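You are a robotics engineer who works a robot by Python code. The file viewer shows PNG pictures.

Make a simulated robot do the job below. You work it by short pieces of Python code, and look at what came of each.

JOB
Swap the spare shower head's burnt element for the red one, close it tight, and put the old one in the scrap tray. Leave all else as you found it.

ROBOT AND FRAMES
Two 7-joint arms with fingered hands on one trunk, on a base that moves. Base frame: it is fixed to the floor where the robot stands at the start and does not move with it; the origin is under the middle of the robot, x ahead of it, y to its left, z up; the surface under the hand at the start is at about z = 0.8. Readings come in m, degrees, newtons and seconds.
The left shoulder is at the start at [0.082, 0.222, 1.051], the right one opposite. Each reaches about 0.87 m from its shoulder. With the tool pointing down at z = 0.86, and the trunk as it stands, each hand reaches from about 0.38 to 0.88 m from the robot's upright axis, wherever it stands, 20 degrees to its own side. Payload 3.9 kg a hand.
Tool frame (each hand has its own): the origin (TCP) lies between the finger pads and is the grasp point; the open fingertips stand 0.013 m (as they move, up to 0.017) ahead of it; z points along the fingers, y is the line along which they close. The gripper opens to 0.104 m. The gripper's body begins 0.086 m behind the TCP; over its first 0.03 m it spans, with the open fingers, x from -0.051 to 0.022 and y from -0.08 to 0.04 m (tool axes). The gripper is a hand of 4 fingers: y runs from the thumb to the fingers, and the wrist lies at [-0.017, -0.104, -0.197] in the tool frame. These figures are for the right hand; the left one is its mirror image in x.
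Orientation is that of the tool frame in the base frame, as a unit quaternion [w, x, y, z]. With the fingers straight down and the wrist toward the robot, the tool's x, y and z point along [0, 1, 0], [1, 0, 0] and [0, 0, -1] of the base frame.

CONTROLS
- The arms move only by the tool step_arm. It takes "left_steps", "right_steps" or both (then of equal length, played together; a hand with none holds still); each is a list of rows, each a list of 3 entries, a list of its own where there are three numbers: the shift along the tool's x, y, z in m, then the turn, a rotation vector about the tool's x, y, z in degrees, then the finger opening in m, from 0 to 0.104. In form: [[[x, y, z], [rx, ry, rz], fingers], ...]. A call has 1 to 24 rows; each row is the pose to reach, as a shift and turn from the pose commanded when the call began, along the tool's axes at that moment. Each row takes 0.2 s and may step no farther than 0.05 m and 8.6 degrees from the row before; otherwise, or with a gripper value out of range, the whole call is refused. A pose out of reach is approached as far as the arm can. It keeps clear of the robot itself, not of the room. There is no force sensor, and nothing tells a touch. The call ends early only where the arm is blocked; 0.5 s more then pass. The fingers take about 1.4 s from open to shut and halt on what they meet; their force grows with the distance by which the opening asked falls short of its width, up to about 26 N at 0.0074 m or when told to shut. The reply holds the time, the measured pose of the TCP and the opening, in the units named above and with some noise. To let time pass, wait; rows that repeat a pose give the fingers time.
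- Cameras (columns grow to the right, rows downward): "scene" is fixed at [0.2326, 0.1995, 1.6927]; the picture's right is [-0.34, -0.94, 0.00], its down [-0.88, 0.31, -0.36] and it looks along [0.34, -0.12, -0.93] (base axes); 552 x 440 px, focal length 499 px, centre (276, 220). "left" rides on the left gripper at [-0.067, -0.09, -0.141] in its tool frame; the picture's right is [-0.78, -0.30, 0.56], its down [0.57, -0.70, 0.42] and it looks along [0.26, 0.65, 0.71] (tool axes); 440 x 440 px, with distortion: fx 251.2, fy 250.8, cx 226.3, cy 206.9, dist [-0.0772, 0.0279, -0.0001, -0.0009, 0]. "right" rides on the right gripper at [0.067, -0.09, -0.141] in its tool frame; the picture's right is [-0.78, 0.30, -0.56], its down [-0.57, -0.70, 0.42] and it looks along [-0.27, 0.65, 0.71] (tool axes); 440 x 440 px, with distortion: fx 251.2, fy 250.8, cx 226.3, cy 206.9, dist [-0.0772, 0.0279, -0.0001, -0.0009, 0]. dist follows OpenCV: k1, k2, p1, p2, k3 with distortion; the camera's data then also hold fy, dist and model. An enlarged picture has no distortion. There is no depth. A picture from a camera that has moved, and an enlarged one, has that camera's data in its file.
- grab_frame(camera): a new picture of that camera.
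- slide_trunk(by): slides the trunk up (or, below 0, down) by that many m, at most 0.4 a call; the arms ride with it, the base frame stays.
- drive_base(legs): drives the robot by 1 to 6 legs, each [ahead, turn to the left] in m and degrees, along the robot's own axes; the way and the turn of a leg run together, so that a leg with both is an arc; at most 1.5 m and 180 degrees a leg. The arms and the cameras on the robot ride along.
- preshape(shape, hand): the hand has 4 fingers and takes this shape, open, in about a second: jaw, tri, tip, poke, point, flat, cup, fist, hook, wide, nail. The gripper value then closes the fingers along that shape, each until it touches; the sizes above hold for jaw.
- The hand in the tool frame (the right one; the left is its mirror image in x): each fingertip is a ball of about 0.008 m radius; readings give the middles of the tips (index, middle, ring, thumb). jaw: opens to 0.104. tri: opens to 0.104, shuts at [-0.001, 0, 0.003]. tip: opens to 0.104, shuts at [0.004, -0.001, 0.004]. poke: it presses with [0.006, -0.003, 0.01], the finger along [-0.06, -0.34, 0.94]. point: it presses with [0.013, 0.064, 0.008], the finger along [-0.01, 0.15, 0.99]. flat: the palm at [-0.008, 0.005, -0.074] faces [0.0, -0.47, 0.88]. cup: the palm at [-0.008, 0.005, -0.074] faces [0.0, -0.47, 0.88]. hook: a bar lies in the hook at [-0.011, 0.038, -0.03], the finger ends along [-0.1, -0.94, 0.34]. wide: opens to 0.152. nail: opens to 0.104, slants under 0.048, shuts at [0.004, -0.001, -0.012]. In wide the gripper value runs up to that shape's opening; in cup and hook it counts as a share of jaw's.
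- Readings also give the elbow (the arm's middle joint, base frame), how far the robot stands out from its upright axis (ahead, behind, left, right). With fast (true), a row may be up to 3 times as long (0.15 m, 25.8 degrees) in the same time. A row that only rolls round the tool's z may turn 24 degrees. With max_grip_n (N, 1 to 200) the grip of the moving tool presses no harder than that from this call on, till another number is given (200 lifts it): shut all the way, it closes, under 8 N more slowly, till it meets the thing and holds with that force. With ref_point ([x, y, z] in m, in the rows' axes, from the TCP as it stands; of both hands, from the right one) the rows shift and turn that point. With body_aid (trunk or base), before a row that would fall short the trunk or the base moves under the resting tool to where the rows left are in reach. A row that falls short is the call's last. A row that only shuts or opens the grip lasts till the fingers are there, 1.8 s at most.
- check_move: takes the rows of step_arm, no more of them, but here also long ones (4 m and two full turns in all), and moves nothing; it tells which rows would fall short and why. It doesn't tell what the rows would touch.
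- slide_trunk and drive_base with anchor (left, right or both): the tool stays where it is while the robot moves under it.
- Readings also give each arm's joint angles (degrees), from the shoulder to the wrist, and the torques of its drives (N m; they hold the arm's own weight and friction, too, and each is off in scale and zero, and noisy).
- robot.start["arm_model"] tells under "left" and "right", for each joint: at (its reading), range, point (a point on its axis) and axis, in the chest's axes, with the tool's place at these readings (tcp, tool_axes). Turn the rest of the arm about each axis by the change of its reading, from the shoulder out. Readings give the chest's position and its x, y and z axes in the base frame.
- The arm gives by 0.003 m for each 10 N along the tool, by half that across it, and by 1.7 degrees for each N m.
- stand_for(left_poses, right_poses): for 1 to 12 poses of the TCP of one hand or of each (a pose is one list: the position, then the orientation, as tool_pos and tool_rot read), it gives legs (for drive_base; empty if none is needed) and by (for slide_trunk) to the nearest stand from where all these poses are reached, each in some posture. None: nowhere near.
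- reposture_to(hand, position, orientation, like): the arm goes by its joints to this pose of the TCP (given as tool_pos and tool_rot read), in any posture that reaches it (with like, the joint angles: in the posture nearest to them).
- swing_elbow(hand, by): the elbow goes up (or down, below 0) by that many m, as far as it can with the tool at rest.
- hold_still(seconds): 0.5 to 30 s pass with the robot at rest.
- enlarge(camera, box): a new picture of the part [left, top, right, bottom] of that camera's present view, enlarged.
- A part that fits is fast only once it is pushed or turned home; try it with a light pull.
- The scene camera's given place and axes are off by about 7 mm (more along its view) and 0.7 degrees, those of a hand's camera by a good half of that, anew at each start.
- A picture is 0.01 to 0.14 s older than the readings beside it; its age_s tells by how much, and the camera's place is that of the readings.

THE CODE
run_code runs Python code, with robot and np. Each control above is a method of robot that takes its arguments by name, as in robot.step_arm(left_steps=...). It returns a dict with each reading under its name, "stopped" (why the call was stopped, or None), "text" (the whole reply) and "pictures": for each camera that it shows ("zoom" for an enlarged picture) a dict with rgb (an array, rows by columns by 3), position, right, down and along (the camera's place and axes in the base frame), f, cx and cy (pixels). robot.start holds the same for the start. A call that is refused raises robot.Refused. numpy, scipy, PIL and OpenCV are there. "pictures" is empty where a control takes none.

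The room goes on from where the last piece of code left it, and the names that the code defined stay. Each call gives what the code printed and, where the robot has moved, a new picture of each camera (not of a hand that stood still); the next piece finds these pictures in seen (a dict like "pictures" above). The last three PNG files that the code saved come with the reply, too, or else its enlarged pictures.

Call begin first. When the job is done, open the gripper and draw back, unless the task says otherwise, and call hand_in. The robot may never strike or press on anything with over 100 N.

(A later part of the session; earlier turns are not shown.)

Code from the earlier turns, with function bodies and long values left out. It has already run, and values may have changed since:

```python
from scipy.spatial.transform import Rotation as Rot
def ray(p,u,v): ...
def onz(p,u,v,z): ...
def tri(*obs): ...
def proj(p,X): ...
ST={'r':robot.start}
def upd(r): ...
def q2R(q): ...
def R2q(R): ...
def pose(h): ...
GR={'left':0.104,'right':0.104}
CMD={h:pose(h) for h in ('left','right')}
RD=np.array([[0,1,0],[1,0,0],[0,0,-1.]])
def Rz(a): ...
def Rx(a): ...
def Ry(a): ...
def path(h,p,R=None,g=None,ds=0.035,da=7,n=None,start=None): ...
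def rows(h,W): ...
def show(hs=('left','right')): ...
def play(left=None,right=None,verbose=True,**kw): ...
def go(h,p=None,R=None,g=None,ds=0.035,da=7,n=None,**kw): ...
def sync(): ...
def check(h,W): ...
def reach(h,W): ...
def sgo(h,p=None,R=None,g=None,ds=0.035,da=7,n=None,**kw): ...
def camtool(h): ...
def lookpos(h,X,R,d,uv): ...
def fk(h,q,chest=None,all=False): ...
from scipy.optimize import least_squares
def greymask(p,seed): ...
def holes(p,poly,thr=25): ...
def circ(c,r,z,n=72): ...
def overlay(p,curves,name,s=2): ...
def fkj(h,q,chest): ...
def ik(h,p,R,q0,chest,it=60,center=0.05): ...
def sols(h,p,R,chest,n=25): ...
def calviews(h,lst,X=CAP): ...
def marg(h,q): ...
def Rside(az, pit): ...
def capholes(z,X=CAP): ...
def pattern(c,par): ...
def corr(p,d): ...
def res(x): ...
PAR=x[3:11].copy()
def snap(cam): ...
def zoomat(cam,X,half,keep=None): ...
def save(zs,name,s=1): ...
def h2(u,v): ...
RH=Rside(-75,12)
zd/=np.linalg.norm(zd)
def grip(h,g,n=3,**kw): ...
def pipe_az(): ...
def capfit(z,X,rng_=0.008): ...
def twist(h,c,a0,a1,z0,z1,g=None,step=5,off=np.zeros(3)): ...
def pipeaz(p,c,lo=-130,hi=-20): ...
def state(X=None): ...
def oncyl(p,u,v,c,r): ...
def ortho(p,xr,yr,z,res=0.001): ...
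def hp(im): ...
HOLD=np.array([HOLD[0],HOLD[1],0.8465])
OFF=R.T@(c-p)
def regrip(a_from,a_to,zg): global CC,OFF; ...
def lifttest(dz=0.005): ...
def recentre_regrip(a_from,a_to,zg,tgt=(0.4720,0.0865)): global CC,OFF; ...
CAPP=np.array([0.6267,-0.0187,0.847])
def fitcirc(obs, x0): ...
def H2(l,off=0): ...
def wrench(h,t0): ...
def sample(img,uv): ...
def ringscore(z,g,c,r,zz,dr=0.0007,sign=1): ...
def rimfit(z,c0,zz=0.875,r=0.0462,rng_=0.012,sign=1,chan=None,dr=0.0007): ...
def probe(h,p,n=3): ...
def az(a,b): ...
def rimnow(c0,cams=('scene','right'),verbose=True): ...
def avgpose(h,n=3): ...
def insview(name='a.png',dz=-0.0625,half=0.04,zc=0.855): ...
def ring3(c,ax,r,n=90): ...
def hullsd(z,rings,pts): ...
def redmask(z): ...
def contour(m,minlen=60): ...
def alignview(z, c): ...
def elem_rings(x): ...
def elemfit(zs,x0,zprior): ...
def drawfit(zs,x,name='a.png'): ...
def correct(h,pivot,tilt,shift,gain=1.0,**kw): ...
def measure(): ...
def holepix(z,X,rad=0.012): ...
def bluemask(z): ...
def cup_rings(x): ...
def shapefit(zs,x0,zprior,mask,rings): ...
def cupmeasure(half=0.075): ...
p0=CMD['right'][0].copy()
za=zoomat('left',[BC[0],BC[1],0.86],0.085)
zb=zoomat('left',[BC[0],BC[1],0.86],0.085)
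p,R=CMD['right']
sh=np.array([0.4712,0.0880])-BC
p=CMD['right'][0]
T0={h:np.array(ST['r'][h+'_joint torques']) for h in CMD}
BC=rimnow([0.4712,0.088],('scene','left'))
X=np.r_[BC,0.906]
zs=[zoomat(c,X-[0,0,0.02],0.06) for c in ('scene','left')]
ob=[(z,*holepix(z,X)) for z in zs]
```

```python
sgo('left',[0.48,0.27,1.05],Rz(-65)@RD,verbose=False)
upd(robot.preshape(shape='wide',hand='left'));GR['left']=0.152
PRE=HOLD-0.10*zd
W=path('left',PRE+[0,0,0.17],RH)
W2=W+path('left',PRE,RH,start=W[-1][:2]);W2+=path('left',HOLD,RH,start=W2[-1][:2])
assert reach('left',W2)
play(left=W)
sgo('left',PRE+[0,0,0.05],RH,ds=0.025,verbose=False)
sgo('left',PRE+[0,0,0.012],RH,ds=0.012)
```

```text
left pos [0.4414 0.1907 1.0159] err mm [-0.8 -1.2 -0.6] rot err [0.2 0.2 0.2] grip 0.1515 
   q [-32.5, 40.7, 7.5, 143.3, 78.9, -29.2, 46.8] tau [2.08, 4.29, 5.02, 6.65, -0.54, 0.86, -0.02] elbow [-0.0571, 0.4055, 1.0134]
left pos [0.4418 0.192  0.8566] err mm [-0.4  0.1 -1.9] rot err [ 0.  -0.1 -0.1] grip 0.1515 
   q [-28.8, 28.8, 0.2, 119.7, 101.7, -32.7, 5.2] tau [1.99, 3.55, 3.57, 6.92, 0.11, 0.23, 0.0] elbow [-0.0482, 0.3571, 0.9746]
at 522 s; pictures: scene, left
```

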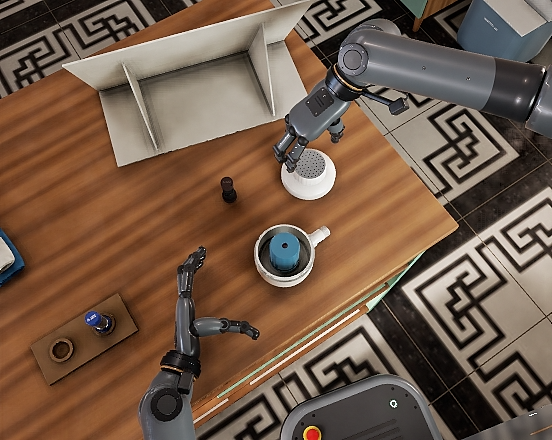

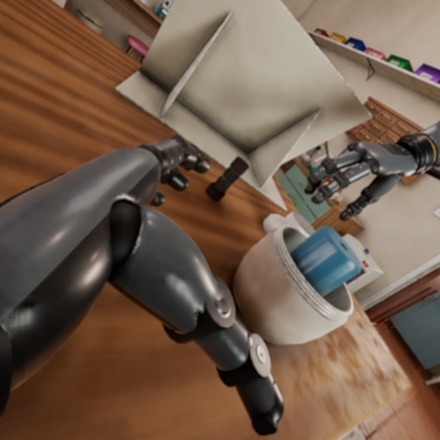

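```python
HT=np.array([0.4692,0.0948,0.8487])
sgo('left',HT-0.03*zd+[0,0,0.004],RH,ds=0.018,verbose=False)
sgo('left',HT+[0,0,0.003],RH,ds=0.008,verbose=False)
e=avgpose('left')-CMD['left'][0];print(e)
go('left',HT-e,RH,g=0.138,n=3,verbose=False);print(avgpose('left')-HT);show(['left'])
CAPP=np.array([0.6260,-0.0191,0.847])
sgo('right',[CAPP[0],CAPP[1],0.87],Rz(115)@RD,ds=0.012,verbose=False)
sgo('right',[CAPP[0],CAPP[1],0.8392],ds=0.006,verbose=False)
c,yaw,c3,n=capfit(zoomat('right',CAPP,0.05),CAPP);print(c,yaw,c3,n,pose('right')[0])
for g in (0.07,0.06,0.045): grip('right',g)
sgo('right',[CAPP[0],CAPP[1],0.86],ds=0.005,verbose=False)
sgo('right',[CAPP[0],CAPP[1],0.975],ds=0.02)
```

```text
[-0.0007 -0.0004 -0.0017]
[ 0.0001 -0.0001  0.0017]
left pos [0.4693 0.0947 0.8504] err mm [-0.6 -0.5 -0. ] rot err [ 0.  -0.1 -0.1] grip 0.1379 
   q [-21.7, 25.7, -17.2, 119.8, 75.8, -19.8, 22.9] tau [3.57, 1.39, 2.8, 8.21, -0.26, 0.46, 0.0] elbow [-0.016, 0.3385, 0.9525]
[ 0.6264 -0.0198  0.847 ] 18.7 [ 0.6265 -0.0192  0.8463] 40 [ 0.6258 -0.0192  0.8394]
right asked 0.07 width 0.0733 [[0.0107, 0.0431, 0.0037], [-0.0119, 0.0433, 0.0037], [-0.0297, -0.0072, -0.055], [0.0004, -0.0439, 0.0027]]
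right asked 0.06 width 0.0608 [[0.0097, 0.0382, 0.0038], [-0.0106, 0.0366, 0.004], [-0.0297, -0.0069, -0.062], [0.0001, -0.0396, 0.0034]]
right asked 0.045 width 0.0544 [[0.0103, 0.0367, 0.0038], [-0.0106, 0.0366, 0.004], [-0.03, -0.0044, -0.0641], [0.0, -0.0377, 0.0026]]
right pos [ 0.6271 -0.0207  0.9751] err mm [ 1.1 -1.6  0.1] rot err [0.2 0.  0.1] grip 0.0545 
   q [84.2, 32.7, -73.3, 57.3, 126.4, -79.2, -78.3] tau [22.41, 5.94, 8.1, -0.18, 0.14, 0.03, 0.11] elbow [0.3749, -0.2725, 1.217]
at 539 s; pictures: scene, right, left, 975_zoom.png
```

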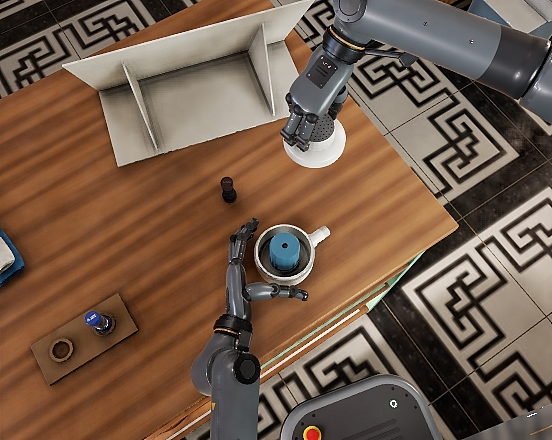

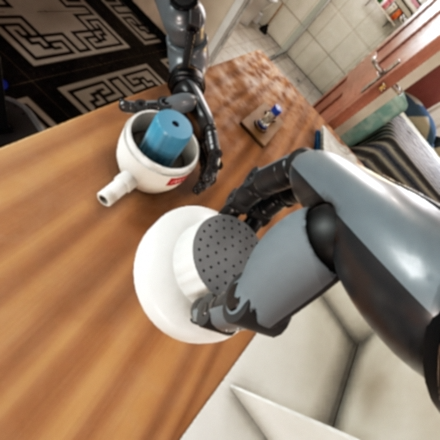

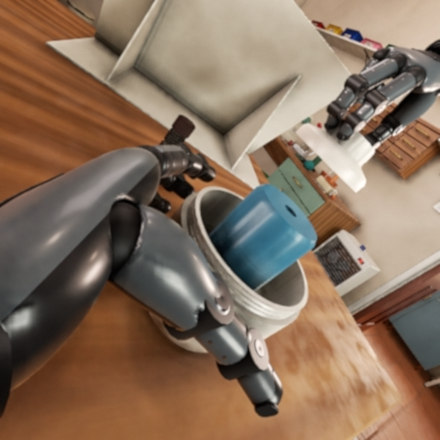

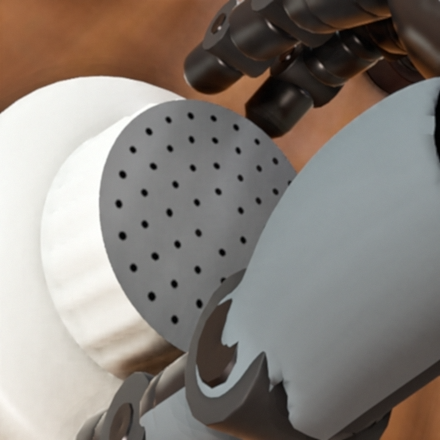

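```python
def cappose(z,X):
    c,yaw,c3,n=capfit(z,X);h=capholes(z,X)
    M0=pattern([0,0,0],np.r_[PAR[:4],[yaw]*4])
    x=np.r_[c3,0,0,0]
    def model(x): return x[:3]+Rot.from_rotvec(x[3:]).apply(M0)
    for thr in (5,2):
        D=np.linalg.norm(h[:,None]-proj(z,model(x))[None],axis=2);ok=D.min(1)<thr;idx=D.argmin(1)[ok]
        x=least_squares(lambda x:(proj(z,model(x))[idx]-h[ok]).ravel(),x,loss='cauchy',f_scale=0.5,x_scale=[.001]*3+[.01]*3).x
    ax=Rot.from_rotvec(x[3:]).apply([0,0,1])
    return x[:3],ax,(yaw+np.degrees(x[5]))%60,int(ok.sum())
BC=rimnow(BC,('scene','left'));BC=rimnow(BC,('scene',))
sgo('right',[BC[0],BC[1],0.975],Rz(155)@RD,ds=0.02,da=4);upd(robot.hold_still(seconds=0.6))
p,R=pose('right');X=p+[0,0,0.008]
c,ax,yaw,n=cappose(zoomat('right',X,0.05),X);print(c,np.degrees(ax[:2]),yaw,n,'in tool',R.T@(c-p),np.degrees(R.T@ax)[:2])
CT_=R.T@(c-p);AT_=R.T@ax
z=zoomat('left',[BC[0],BC[1],0.91],0.085)
cv_=[ring3(c,ax,0.031),ring3(c-0.0465*ax,ax,0.0535),circ(BC,0.046,0.875)]
overlay(z,cv_,'a.png')
```

```text
scene [0.4702 0.0895] 0.98; left [0.4692 0.0895] 0.73; 
scene [0.4701 0.0893] 0.98; 
right pos [0.4708 0.0883 0.9748] err mm [ 0.7 -1.  -0.2] rot err [ 0.  -0.3 -0.1] grip 0.0529 
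   q [87.5, 25.8, -75.1, 79.0, 127.4, -84.9, -87.4] tau [18.36, 4.54, 9.28, -0.7, 0.11, -0.02, 0.02] elbow [0.3818, -0.2335, 1.2219]
[0.4714 0.088  0.9806] [0.3227 0.6953] 58.495906289764235 43 in tool [-0.0003 -0.0002 -0.006 ] [-1.0214 -0.0201]
at 542 s; pictures: scene, right, a.png
```

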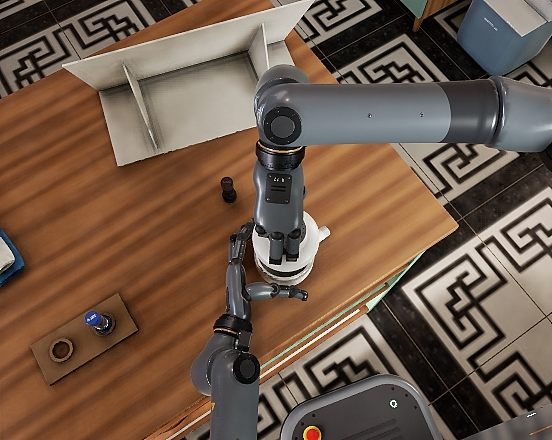

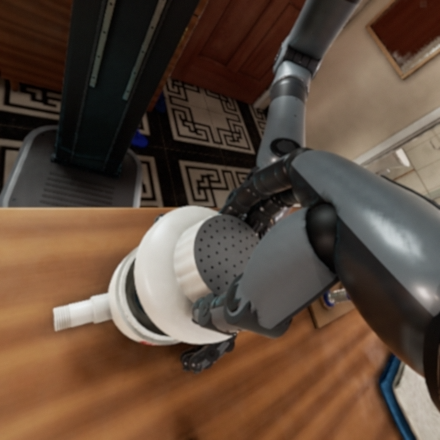

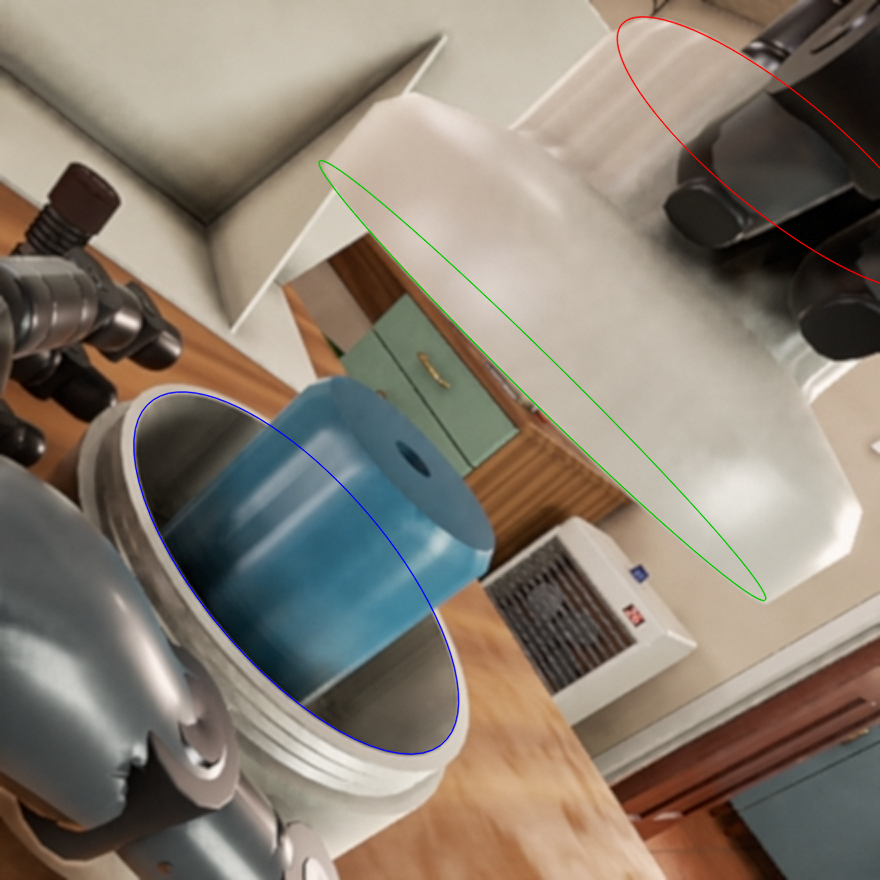

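```python
bot=c-0.0465*ax
correct('right',bot,ax[:2],np.r_[(BC-bot[:2])*0.5,0],0.8)
sgo('right',CMD['right'][0]+[0,0,0.9255-c[2]],ds=0.005,verbose=False)
def capcheck():
    P=[];
    for i in range(3):
        upd(robot.hold_still(seconds=0.6));p,R=pose('right');P.append(p+R@CT_-0.0465*(R@AT_))
    bot=np.mean(P,0);ax=R@AT_;c=bot+0.0465*ax
    print('cap bottom',bot,'off mm',(bot[:2]-BC)*1000,'tilt',np.degrees(ax[:2]))
    zs=[zoomat(k,[BC[0],BC[1],0.875],0.075) for k in ('left','right')]
    cv_=[ring3(c,ax,0.031),ring3(bot,ax,0.0535),circ(BC,0.053,0.8655),circ(BC,0.0495,0.875)]
    save([overlay(z,cv_,'a.png') for z in zs],'a.png');return bot
bot=capcheck()
```

```text
cap bottom [0.4696 0.0892 0.8795] off mm [-0.4642 -0.0637] tilt [0.1531 0.3185]
at 547 s; pictures: scene, right, a.png
```

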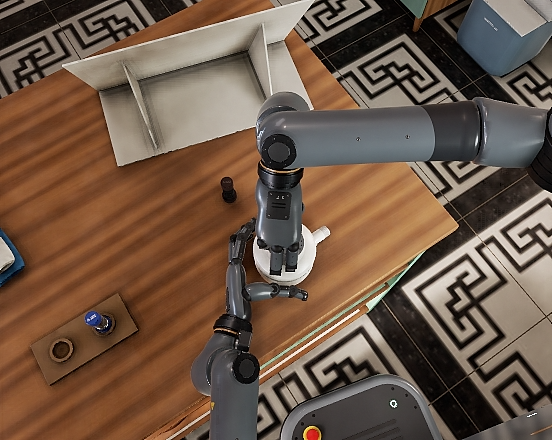

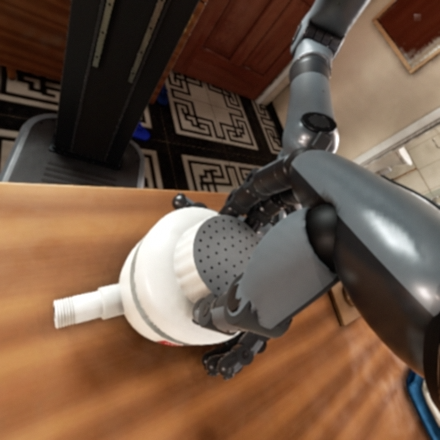

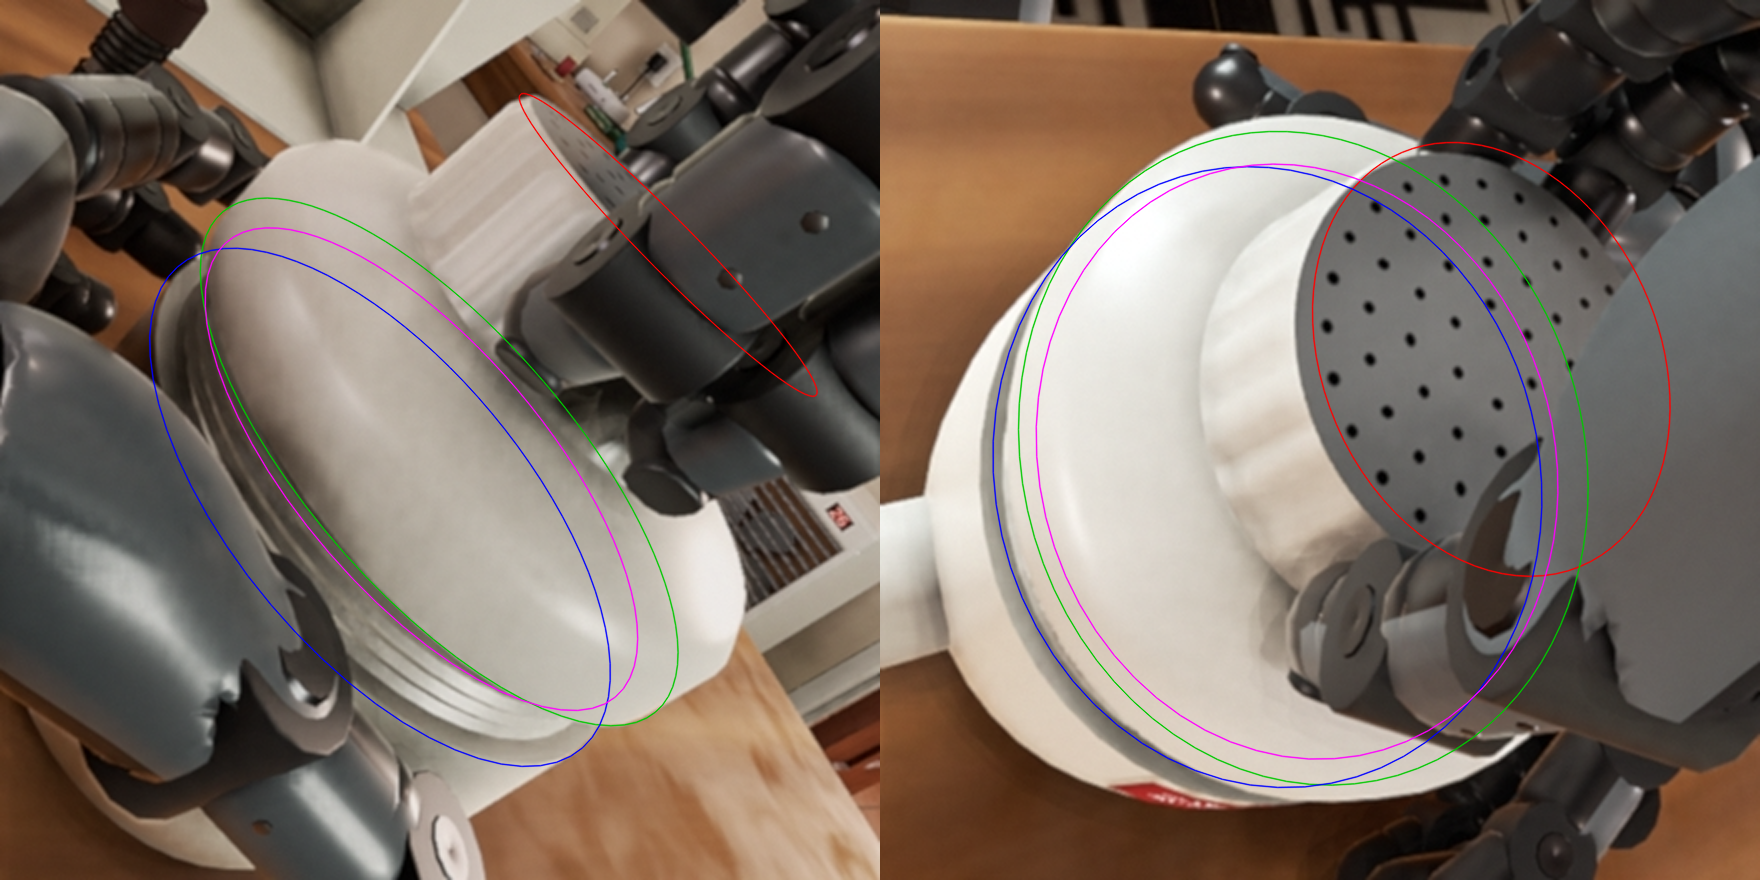

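```python
p0=CMD['right'][0].copy();print(p0)
T0={h:np.array(ST['r'][h+'_joint torques']) for h in CMD}
for z in (0.917,0.915,0.9135,0.912,0.9105,0.909):
    probe('right',[p0[0]+0.0003,p0[1],z],n=3)
    if wrench('right',T0['right'])[2]<-6: break
bot=capcheck()
```

```text
[0.4694 0.0899 0.9199]
[0.4697 0.0899 0.917 ] err [-1.  -0.5 -1.1] fk [0.4702 0.0893 0.9163] W [-0.43  0.3  -0.6  -0.05 -0.12 -0.04] w 0.0529
[0.4697 0.0899 0.915 ] err [-1.4 -0.6  0.7] fk [0.4701 0.089  0.9147] W [ 0.24  0.8  -0.63 -0.13  0.05  0.07] w 0.0529
[0.4697 0.0899 0.9135] err [ 0.4 -0.3  0.9] fk [0.47   0.0897 0.9138] W [ 0.18  0.66 -2.5  -0.21  0.08  0.07] w 0.0529
[0.4697 0.0899 0.912 ] err [-1.8 -1.4  0.6] fk [0.4704 0.0889 0.912 ] W [ 0.49  1.34 -1.56 -0.14  0.04  0.11] w 0.0529
[0.4697 0.0899 0.9105] err [-1.8 -1.4  2. ] fk [0.4704 0.0889 0.9114] W [ 1.    1.83 -4.23 -0.26  0.07  0.15] w 0.0529
[0.4697 0.0899 0.909 ] err [-1.8 -1.4  3.4] fk [0.4696 0.0897 0.9134] W [-0.47  0.83 -5.32 -0.09 -0.11  0.01] w 0.0529
cap bottom [0.4678 0.0884 0.8719] off mm [-2.2869 -0.9371] tilt [0.3742 0.1856]
at 554 s; pictures: scene, right, a.png
```

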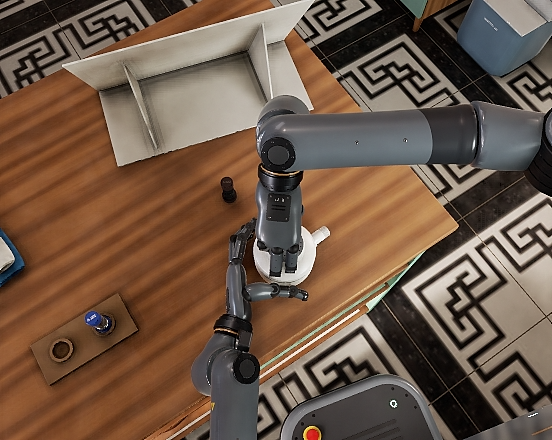

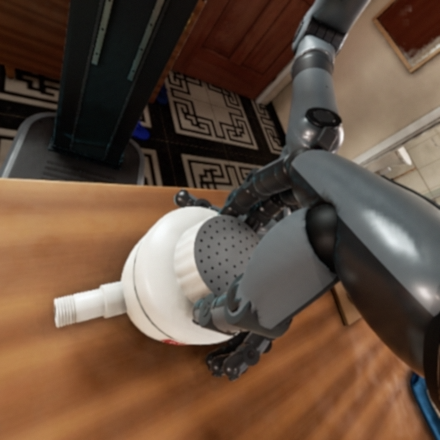

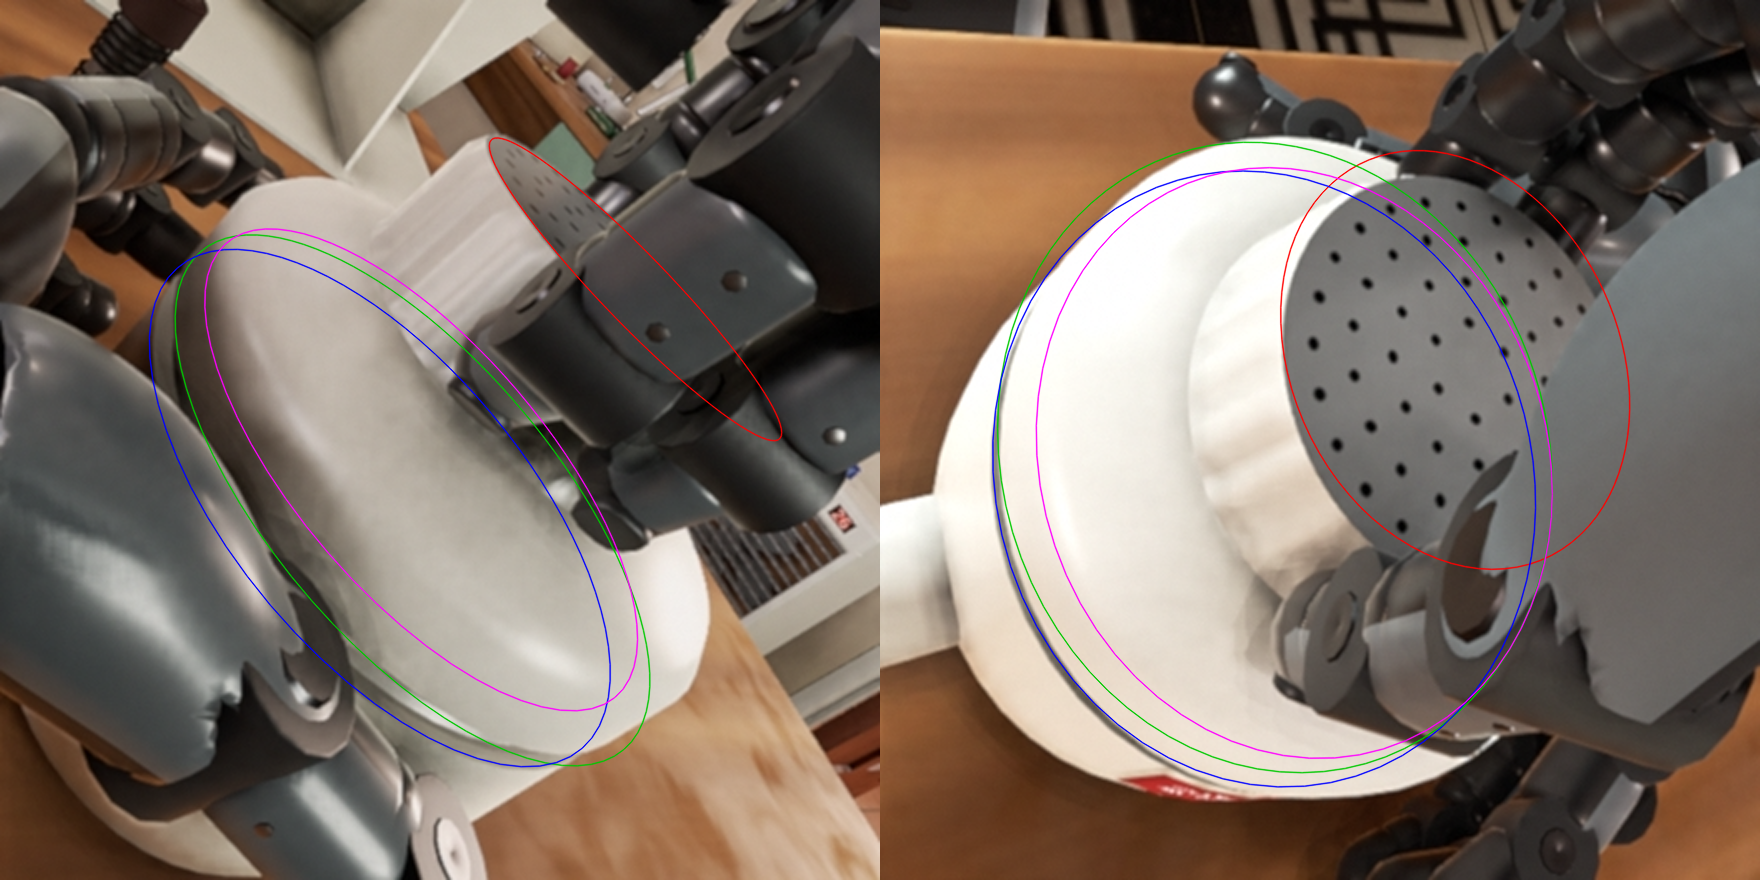

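```python
go('right',[p0[0]+0.0005,p0[1],0.9105],n=2,verbose=False)
go('left',CMD['left'][0]+[0,0,-0.002],n=2,verbose=False)
for g in (0.12,0.11,0.102): play(left=path('left',None,None,g,n=3),verbose=False)
def turn(C,da,dz=0.0,step=4,h='right'):
    p,R=CMD[h];n=int(np.ceil(abs(da)/step));C=np.array([C[0],C[1],p[2]])
    return [(C+Rz(da*i/n)@(p-C)+[0,0,dz*i/n],Rz(da*i/n)@R,GR[h]) for i in range(1,n+1)]
CC=np.r_[(CMD['right'][0]+CMD['right'][1]@CT_)[:2],0.9185];print(CC)
state()
for k in range(3):
    play(right=turn(CC,-40,-0.0001 if k<2 else -0.0003),verbose=False);state()
save([zoomat('right',CC-[0,0,0.03],0.11),zoomat('left',CC-[0,0,0.04],0.09)],'a.png',2)
```

```text
[0.4702 0.09   0.9185]
cap [0.4702 0.0888] yaw 59.2 3d [0.4703 0.0887 0.9186] 41 pipe [(-73.6, 16.0), (-73.9, 13.0)] | errL [-0.   1.6 -0.4] -0.2 errR [-0.5 -1.3  1.6] -0.2 w 0.1032 0.0529
cap [0.4708 0.0864] yaw 20.0 3d [0.4712 0.088  0.9164] 42 pipe [(-73.2, 16.2), (-73.5, 13.8)] | errL [ 0.2  1.5 -0.3] 0.0 errR [-0.7 -1.3  1.3] 0.3 w 0.1032 0.052
cap [0.4707 0.0879] yaw 40.0 3d [0.4714 0.0884 0.9175] 42 pipe [(-68.5, 26.2), (-72.8, 15.2)] | errL [ 0.9 -0.3 -0.2] 0.0 errR [-0.4 -0.   0.2] 0.1 w 0.103 0.0522
cap [0.4678 0.0862] yaw 0.3 3d [0.469  0.0861 0.9171] 42 pipe [(-74.1, 16.0), (-73.2, 15.2)] | errL [0.4 1.4 1.1] -0.1 errR [-0.8 -0.6  0. ] 0.1 w 0.1012 0.0519
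at 567 s; pictures: scene, right, left, a.png
```

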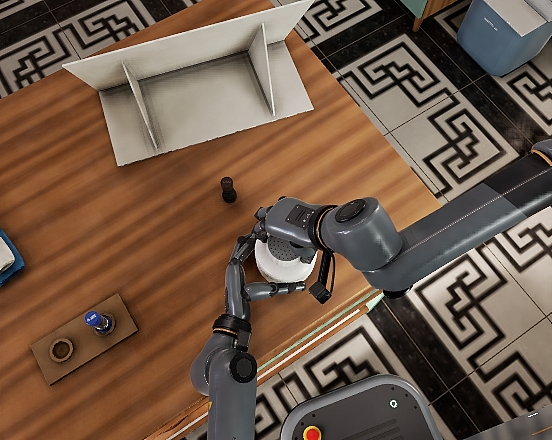

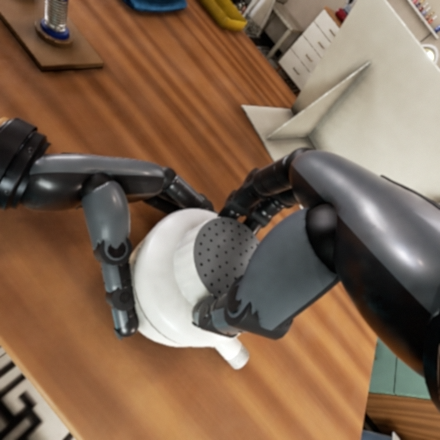

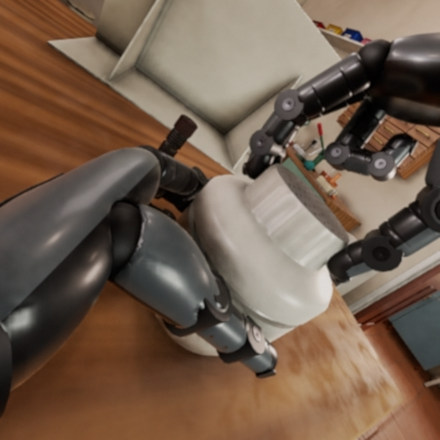

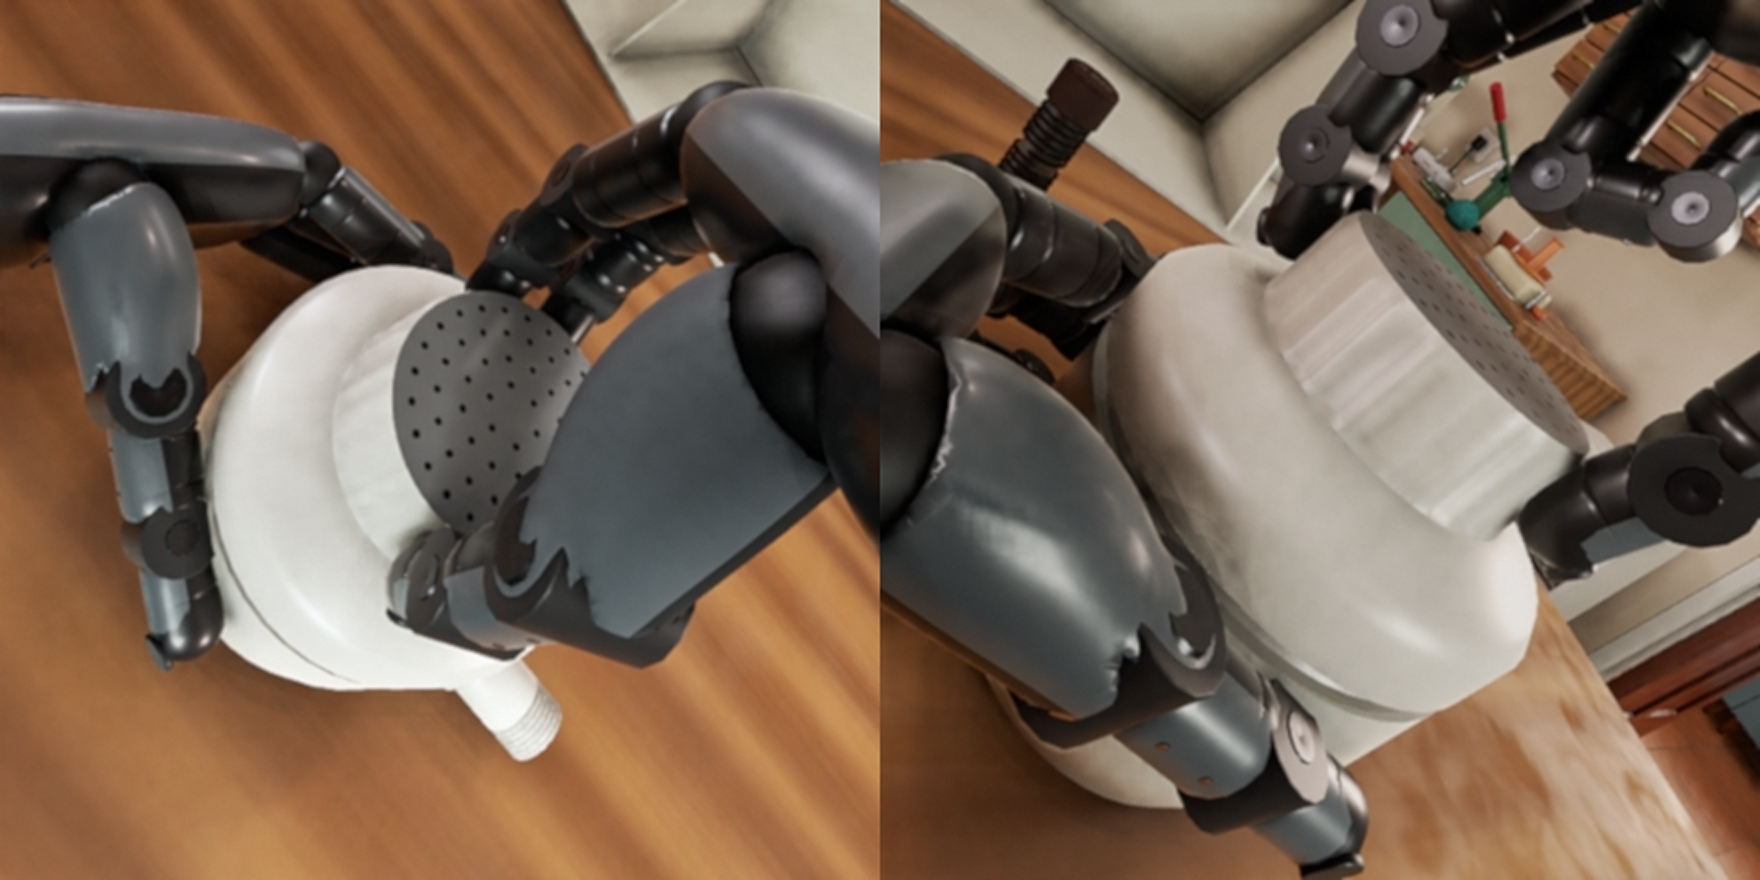

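```python
T0={h:np.array(ST['r'][h+'_joint torques']) for h in CMD}
p0=lifttest(0.004);print(wrench('right',T0['right']))
go('right',p0,n=4,verbose=False)
TURNED=119
recentre_regrip(35,155,0.9088)
play(right=twist('right',CC,155,35,0.9086,0.9076,step=4,off=OFF),verbose=False);state();TURNED+=120
```

```text
right pos [0.4696 0.0885 0.9128] err mm [-0.6 -1.8 -1.2] rot err [-0.   0.1  0.1] grip 0.052 
   q [78.0, 41.2, -94.2, 120.3, 34.9, -58.6, 79.5] tau [17.74, 2.28, 11.87, 0.69, -1.91, 0.72, 0.21] elbow [0.3582, -0.3228, 1.1932]
cap [0.4684 0.087 ] yaw 0.5 3d [0.4705 0.0869 0.9179] 43 pipe [(-74.1, 14.0), (-71.6, 17.5)] | errL [0.6 0.9 1.2] -0.1 errR [-0.6 -1.8 -1.2] 0.1 w 0.1005 0.052
[ 3.38  0.22  6.13 -0.15  0.38  0.16]
right asked 0.084 width 0.0827 [[0.0112, 0.0495, 0.004], [-0.0105, 0.0502, 0.0042], [-0.0301, -0.0071, -0.0543], [-0.0002, -0.0509, 0.0041]]
cap [0.4721 0.0854] yaw 59.7 3d [0.4715 0.0865 0.917 ] 42 pipe [(-75.2, 16.2), (-75.2, 13.8)] | errL [ 0.7  0.4 -0.2] 0.1 errR [-0.5 -1.2  0.4] 0.1 w 0.135 0.0827
cap [0.4725 0.0871] yaw 59.3 3d [0.4728 0.0864 0.918 ] 40 pipe [(-75.5, 16.2), (-75.6, 13.5)] | errL [ 0.6  0.1 -0.2] 0.0 errR [-1.  -1.2  1.4] -0.2 w 0.135 0.0554
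OFF [-0.0026 -0.0008  0.    ]
cap [0.4711 0.0852] yaw 58.9 3d [0.4712 0.085  0.9174] 40 pipe [(-75.9, 16.0), (-75.9, 13.5)] | errL [-0.5  1.1  0.6] 0.0 errR [-0.9 -0.8  1.7] -0.3 w 0.1028 0.0533
cap [0.4711 0.0854] yaw 59.0 3d [0.4721 0.0854 0.9159] 40 pipe [(-75.2, 17.2), (-75.0, 15.2)] | errL [-0.4  1.2  0.6] 0.0 errR [-0.6 -2.5  2. ] -0.0 w 0.0987 0.0536
at 596 s; pictures: scene, a.png
```

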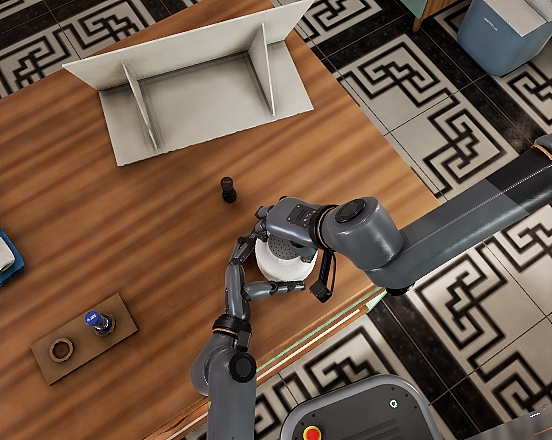

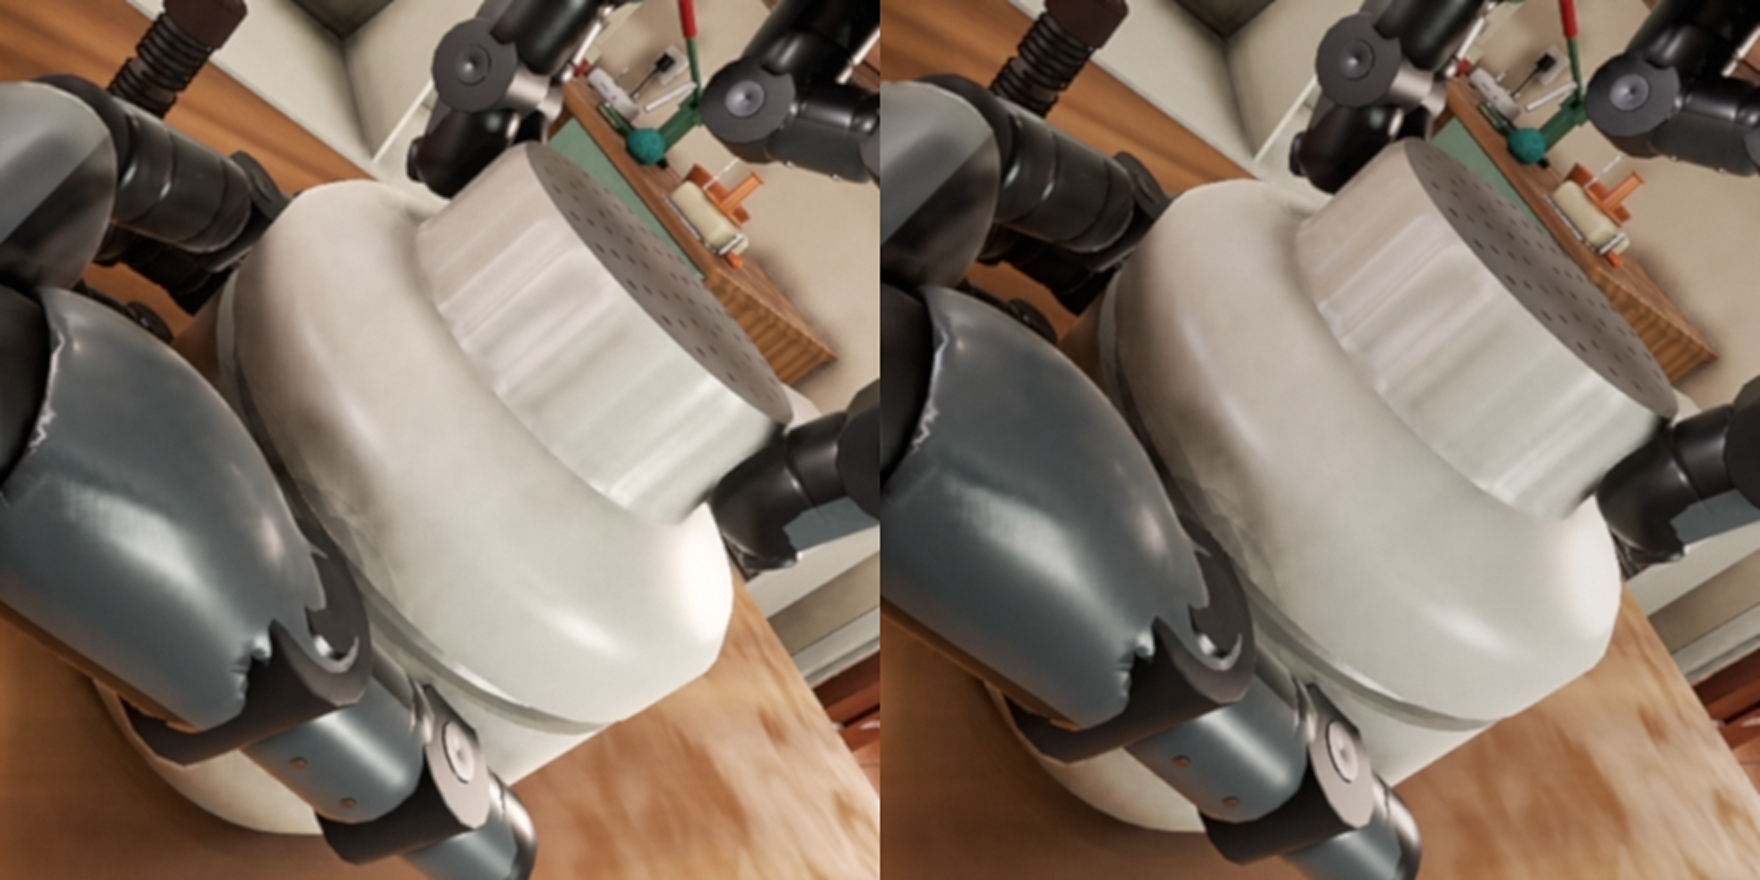

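```python
ims=[]
for zg in (0.9078,0.9068,0.9058):
    recentre_regrip(35,155,zg)
    play(right=twist('right',CC,155,95,zg-0.0002,zg-0.0007,step=4,off=OFF),verbose=False);state()
    play(right=twist('right',CC,95,35,zg-0.0007,zg-0.0012,step=4,off=OFF),verbose=False);state();TURNED+=120
    ims.append(zoomat('left',CC-[0,0,0.04],0.08));print('turned',TURNED)
    er=Rot.from_matrix(pose('right')[1]@CMD['right'][1].T).as_rotvec(degrees=True)[2]
    if er>0.8: break
save(ims,'a.png',1.4)
```

```text
right asked 0.084 width 0.0848 [[0.0108, 0.0503, 0.004], [-0.0112, 0.0502, 0.004], [-0.0292, -0.0067, -0.0542], [0.0004, -0.0509, 0.0031]]
cap [0.4731 0.0853] yaw 58.5 3d [0.4729 0.0856 0.9167] 40 pipe [(-77.0, 16.2), (-77.1, 13.5)] | errL [1.2 0.7 0.3] 0.1 errR [-1.  -2.4 -0.6] 0.2 w 0.1353 0.0848
cap [0.4751 0.0855] yaw 58.0 3d [0.4752 0.0853 0.9164] 40 pipe [(-77.4, 16.0), (-77.6, 13.5)] | errL [1.3 0.4 0.4] 0.0 errR [-1.1 -2.  -1.1] -0.1 w 0.1353 0.0559
OFF [-0.0031 -0.0021  0.    ]
cap [0.4713 0.0853] yaw 57.9 3d [0.4714 0.0851 0.9163] 39 pipe [(-77.5, 16.2), (-77.6, 13.5)] | errL [-0.9  0.6 -0.2] 0.0 errR [-0.8 -0.7  2.1] -0.2 w 0.0918 0.0535
cap [0.4689 0.086 ] yaw 57.6 3d [0.4693 0.0865 0.9154] 39 pipe [(-77.0, 17.2), (-77.2, 14.2)] | errL [-0.8  1.3  0.1] 0.0 errR [-1.7 -1.  -0.2] -0.2 w 0.1027 0.0537
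cap [0.4701 0.0867] yaw 58.4 3d [0.4719 0.0866 0.914 ] 38 pipe [(-73.0, 22.8), (-75.5, 15.2)] | errL [-0.8  1.1 -0. ] 0.0 errR [-0.7 -1.6 -0. ] -0.0 w 0.1191 0.0527
turned 359
right asked 0.084 width 0.0849 [[0.0107, 0.0499, 0.0047], [-0.0112, 0.0501, 0.0043], [-0.0302, -0.0071, -0.0543], [0.0007, -0.0513, 0.0031]]
cap [0.4731 0.0856] yaw 57.6 3d [0.4725 0.0868 0.9145] 40 pipe [(-77.9, 16.0), (-77.9, 13.5)] | errL [0.1 1.7 1. ] 0.1 errR [-1.  -0.9  0.6] 0.3 w 0.1354 0.0849
cap [0.4729 0.0843] yaw 58.4 3d [0.4725 0.0851 0.914 ] 40 pipe [(-76.9, 16.0), (-77.0, 13.2)] | errL [-0.1  1.4  1.1] 0.0 errR [-1.7 -0.7  0.6] -0.1 w 0.1354 0.0558
OFF [ 0.     -0.0018  0.    ]
cap [0.472  0.0849] yaw 58.9 3d [0.4715 0.0858 0.9139] 40 pipe [(-76.1, 16.0), (-76.1, 13.5)] | errL [0.4 2.7 0.7] 0.1 errR [-0.6 -2.7  0.8] -0.1 w 0.1038 0.0548
cap [0.4721 0.0857] yaw 59.8 3d [0.4728 0.0867 0.9137] 40 pipe [(-74.0, 17.2), (-74.2, 14.2)] | errL [-0.5  2.7 -0.3] 0.1 errR [ 0.3 -0.7  0.7] 0.0 w 0.1199 0.0542
cap [0.4726 0.0857] yaw 59.9 3d [0.4738 0.0856 0.9137] 41 pipe [(-74.1, 19.0), (-74.6, 15.5)] | errL [-0.1  1.2 -0. ] 0.0 errR [-1.5 -1.2  2.5] -0.2 w 0.1002 0.0526
turned 479
right asked 0.084 width 0.0836 [[0.0111, 0.0491, 0.0037], [-0.0111, 0.0502, 0.0043], [-0.0301, -0.0068, -0.054], [0.0005, -0.051, 0.0031]]
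cap [0.4733 0.0854] yaw 58.5 3d [0.4734 0.0853 0.9153] 40 pipe [(-77.2, 16.2), (-77.4, 13.5)] | errL [-0.8 -0.8 -0.3] 0.1 errR [-1.  -1.1 -0.1] -0.1 w 0.1363 0.0836
cap [0.4721 0.085 ] yaw 58.3 3d [0.4722 0.0848 0.9143] 39 pipe [(-77.5, 16.2), (-77.6, 13.5)] | errL [-0.6 -0.7 -0.4] 0.0 errR [-1.3 -0.1 -0.7] -0.2 w 0.1363 0.0541
OFF [ 0.0004 -0.0002  0.    ]
cap [0.4733 0.0863] yaw 58.0 3d [0.4733 0.0863 0.9141] 40 pipe [(-77.6, 16.0), (-77.6, 13.5)] | errL [-1.1 -0.4 -0.5] 0.0 errR [-0.1  0.1 -0.9] -0.2 w 0.095 0.0532
cap [0.4707 0.0856] yaw 58.0 3d [0.4712 0.0864 0.913 ] 40 pipe [(-78.4, 17.0), (-78.5, 14.2)] | errL [ 0.7  1.4 -0.6] 0.0 errR [-1.4 -0.6  0.6] 0.3 w 0.1044 0.0532
cap [0.4716 0.0846] yaw 58.3 3d [0.4722 0.0846 0.9134] 40 pipe [(-75.6, 25.5), (-79.4, 15.5)] | errL [ 0.6  1.2 -0.5] 0.0 errR [-1.3 -1.7  0.9] 0.1 w 0.095 0.0533
turned 599
at 672 s; pictures: scene, right, left, a.png
```

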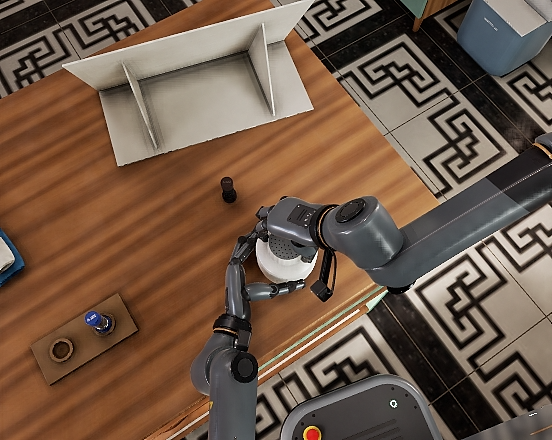

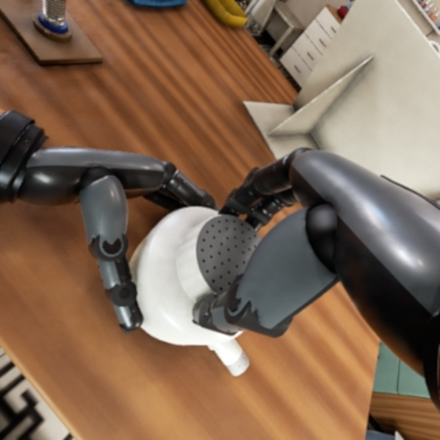

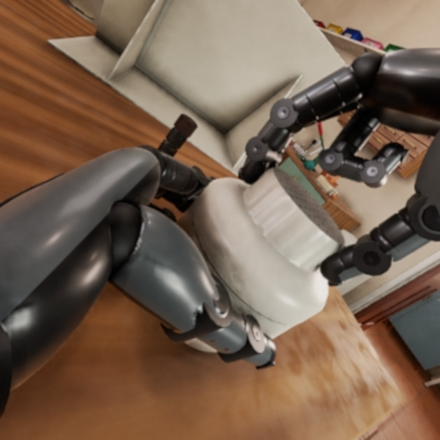

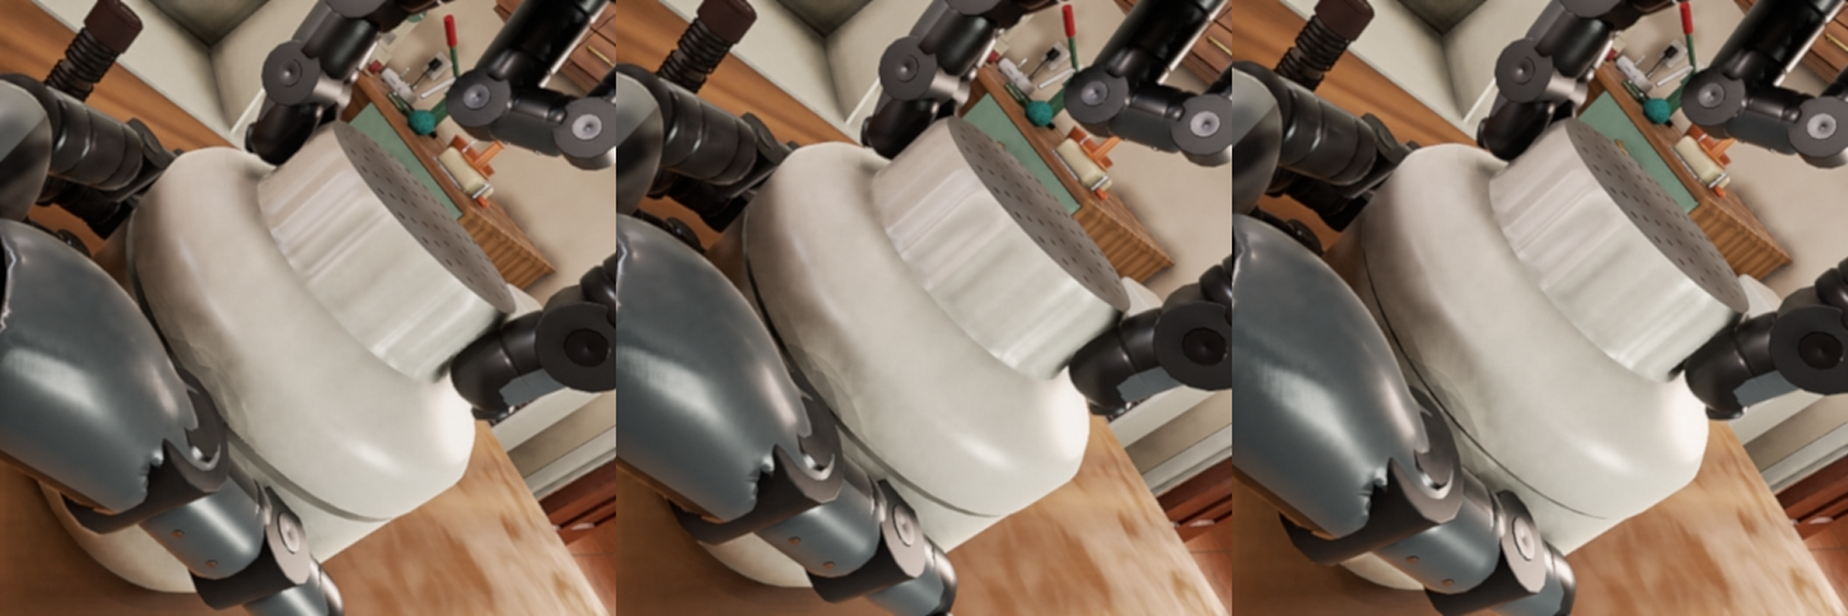

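```python
zg=0.9048
recentre_regrip(35,155,zg)
a=155
while a>35:
    play(right=twist('right',CC,a,a-20,zg-0.0002-(155-a)/120000,zg-0.0002-(175-a)/120000,step=4,off=OFF),verbose=False);a-=20;TURNED+=20
    print(TURNED,end=' ');state();print('    tau',ST['r']['right_joint torques'])
    er=Rot.from_matrix(pose('right')[1]@CMD['right'][1].T).as_rotvec(degrees=True)[2]
    if er>0.8: break
print(a)
save([zoomat('right',CC-[0,0,0.03],0.11),zoomat('left',CC-[0,0,0.04],0.08)],'a.png',2)
```

```text
right asked 0.084 width 0.085 [[0.0109, 0.0502, 0.0037], [-0.0107, 0.0502, 0.0047], [-0.0303, -0.0081, -0.0541], [0.0, -0.0511, 0.0035]]
cap [0.4745 0.0827] yaw 58.0 3d [0.4741 0.0836 0.913 ] 40 pipe [(-80.6, 16.0), (-80.5, 13.2)] | errL [-0.4  0.8 -0.3] 0.1 errR [-0.6  1.1 -0.1] 0.3 w 0.1354 0.085
cap [0.4742 0.0848] yaw 57.8 3d [0.4746 0.0839 0.9144] 40 pipe [(-80.5, 16.2), (-80.4, 14.0)] | errL [-0.7  0.4 -0.2] 0.0 errR [-1.2 -0.6  0.1] -0.0 w 0.1354 0.0539
OFF [-0.0022 -0.0004  0.    ]
cap [0.471  0.0848] yaw 57.8 3d [0.4711 0.0845 0.9135] 40 pipe [(-80.6, 16.5), (-80.8, 13.8)] | errL [ 0.1  0.2 -0.4] 0.1 errR [-1.3 -0.6  0.5] -0.0 w 0.1045 0.0534
619 cap [0.471  0.0859] yaw 38.8 3d [0.4711 0.085  0.9142] 40 pipe [(-80.6, 16.0), (-80.6, 13.5)] | errL [-0.4 -0.1 -0.4] -0.2 errR [-1.4 -1.2 -0.3] 0.3 w 0.1049 0.0532
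    tau [17.62, 2.7, 9.96, 0.81, 0.74, 0.37, 0.08]
639 cap [0.4713 0.0863] yaw 17.8 3d [0.4713 0.0861 0.9133] 40 pipe [(-80.8, 16.2), (-80.8, 13.8)] | errL [-0.1  0.3 -0.3] -0.2 errR [-1.7 -1.   0. ] -0.2 w 0.1045 0.0532
    tau [18.26, 3.32, 9.63, -0.22, 0.0, 1.07, 0.15]
659 cap [0.4712 0.0851] yaw 58.8 3d [0.4712 0.0852 0.913 ] 40 pipe [(-80.6, 17.0), (-80.8, 14.2)] | errL [-0.   0.  -0.5] -0.2 errR [-1.4 -1.7  0.1] 0.3 w 0.1043 0.0528
    tau [17.59, 4.45, 9.37, -1.41, -0.51, 1.06, 0.14]
679 cap [0.4715 0.0853] yaw 39.1 3d [0.4717 0.0854 0.9129] 40 pipe [(-77.4, 23.5), (-80.4, 15.0)] | errL [-0.3 -0.2 -0.5] -0.2 errR [-2.4 -0.9  0.8] 0.3 w 0.1038 0.0532
    tau [15.11, 3.71, 8.3, -0.88, -0.59, 0.88, 0.27]
699 cap [0.4712 0.086 ] yaw 19.4 3d [0.4714 0.086  0.9129] 36 pipe [(-78.0, 23.8), (-80.8, 15.2)] | errL [-0.  -0.2 -0.4] -0.2 errR [-1.9 -1.  -0.2] 0.2 w 0.0961 0.0532
    tau [15.26, 3.17, 8.63, -0.89, -0.8, 0.2, 0.17]
719 cap [0.4727 0.084 ] yaw 3.4 3d [0.4728 0.084  0.9131] 39 pipe [(-80.9, 22.5), (-83.0, 15.8)] | errL [-0.6  0.  -0. ] -0.7 errR [-1.2 -2.2  0.2] 0.7 w 0.1209 0.0528
    tau [15.05, 1.74, 8.59, 1.35, -0.64, 0.83, 0.52]
35
at 700 s; pictures: scene, left, a.png
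```

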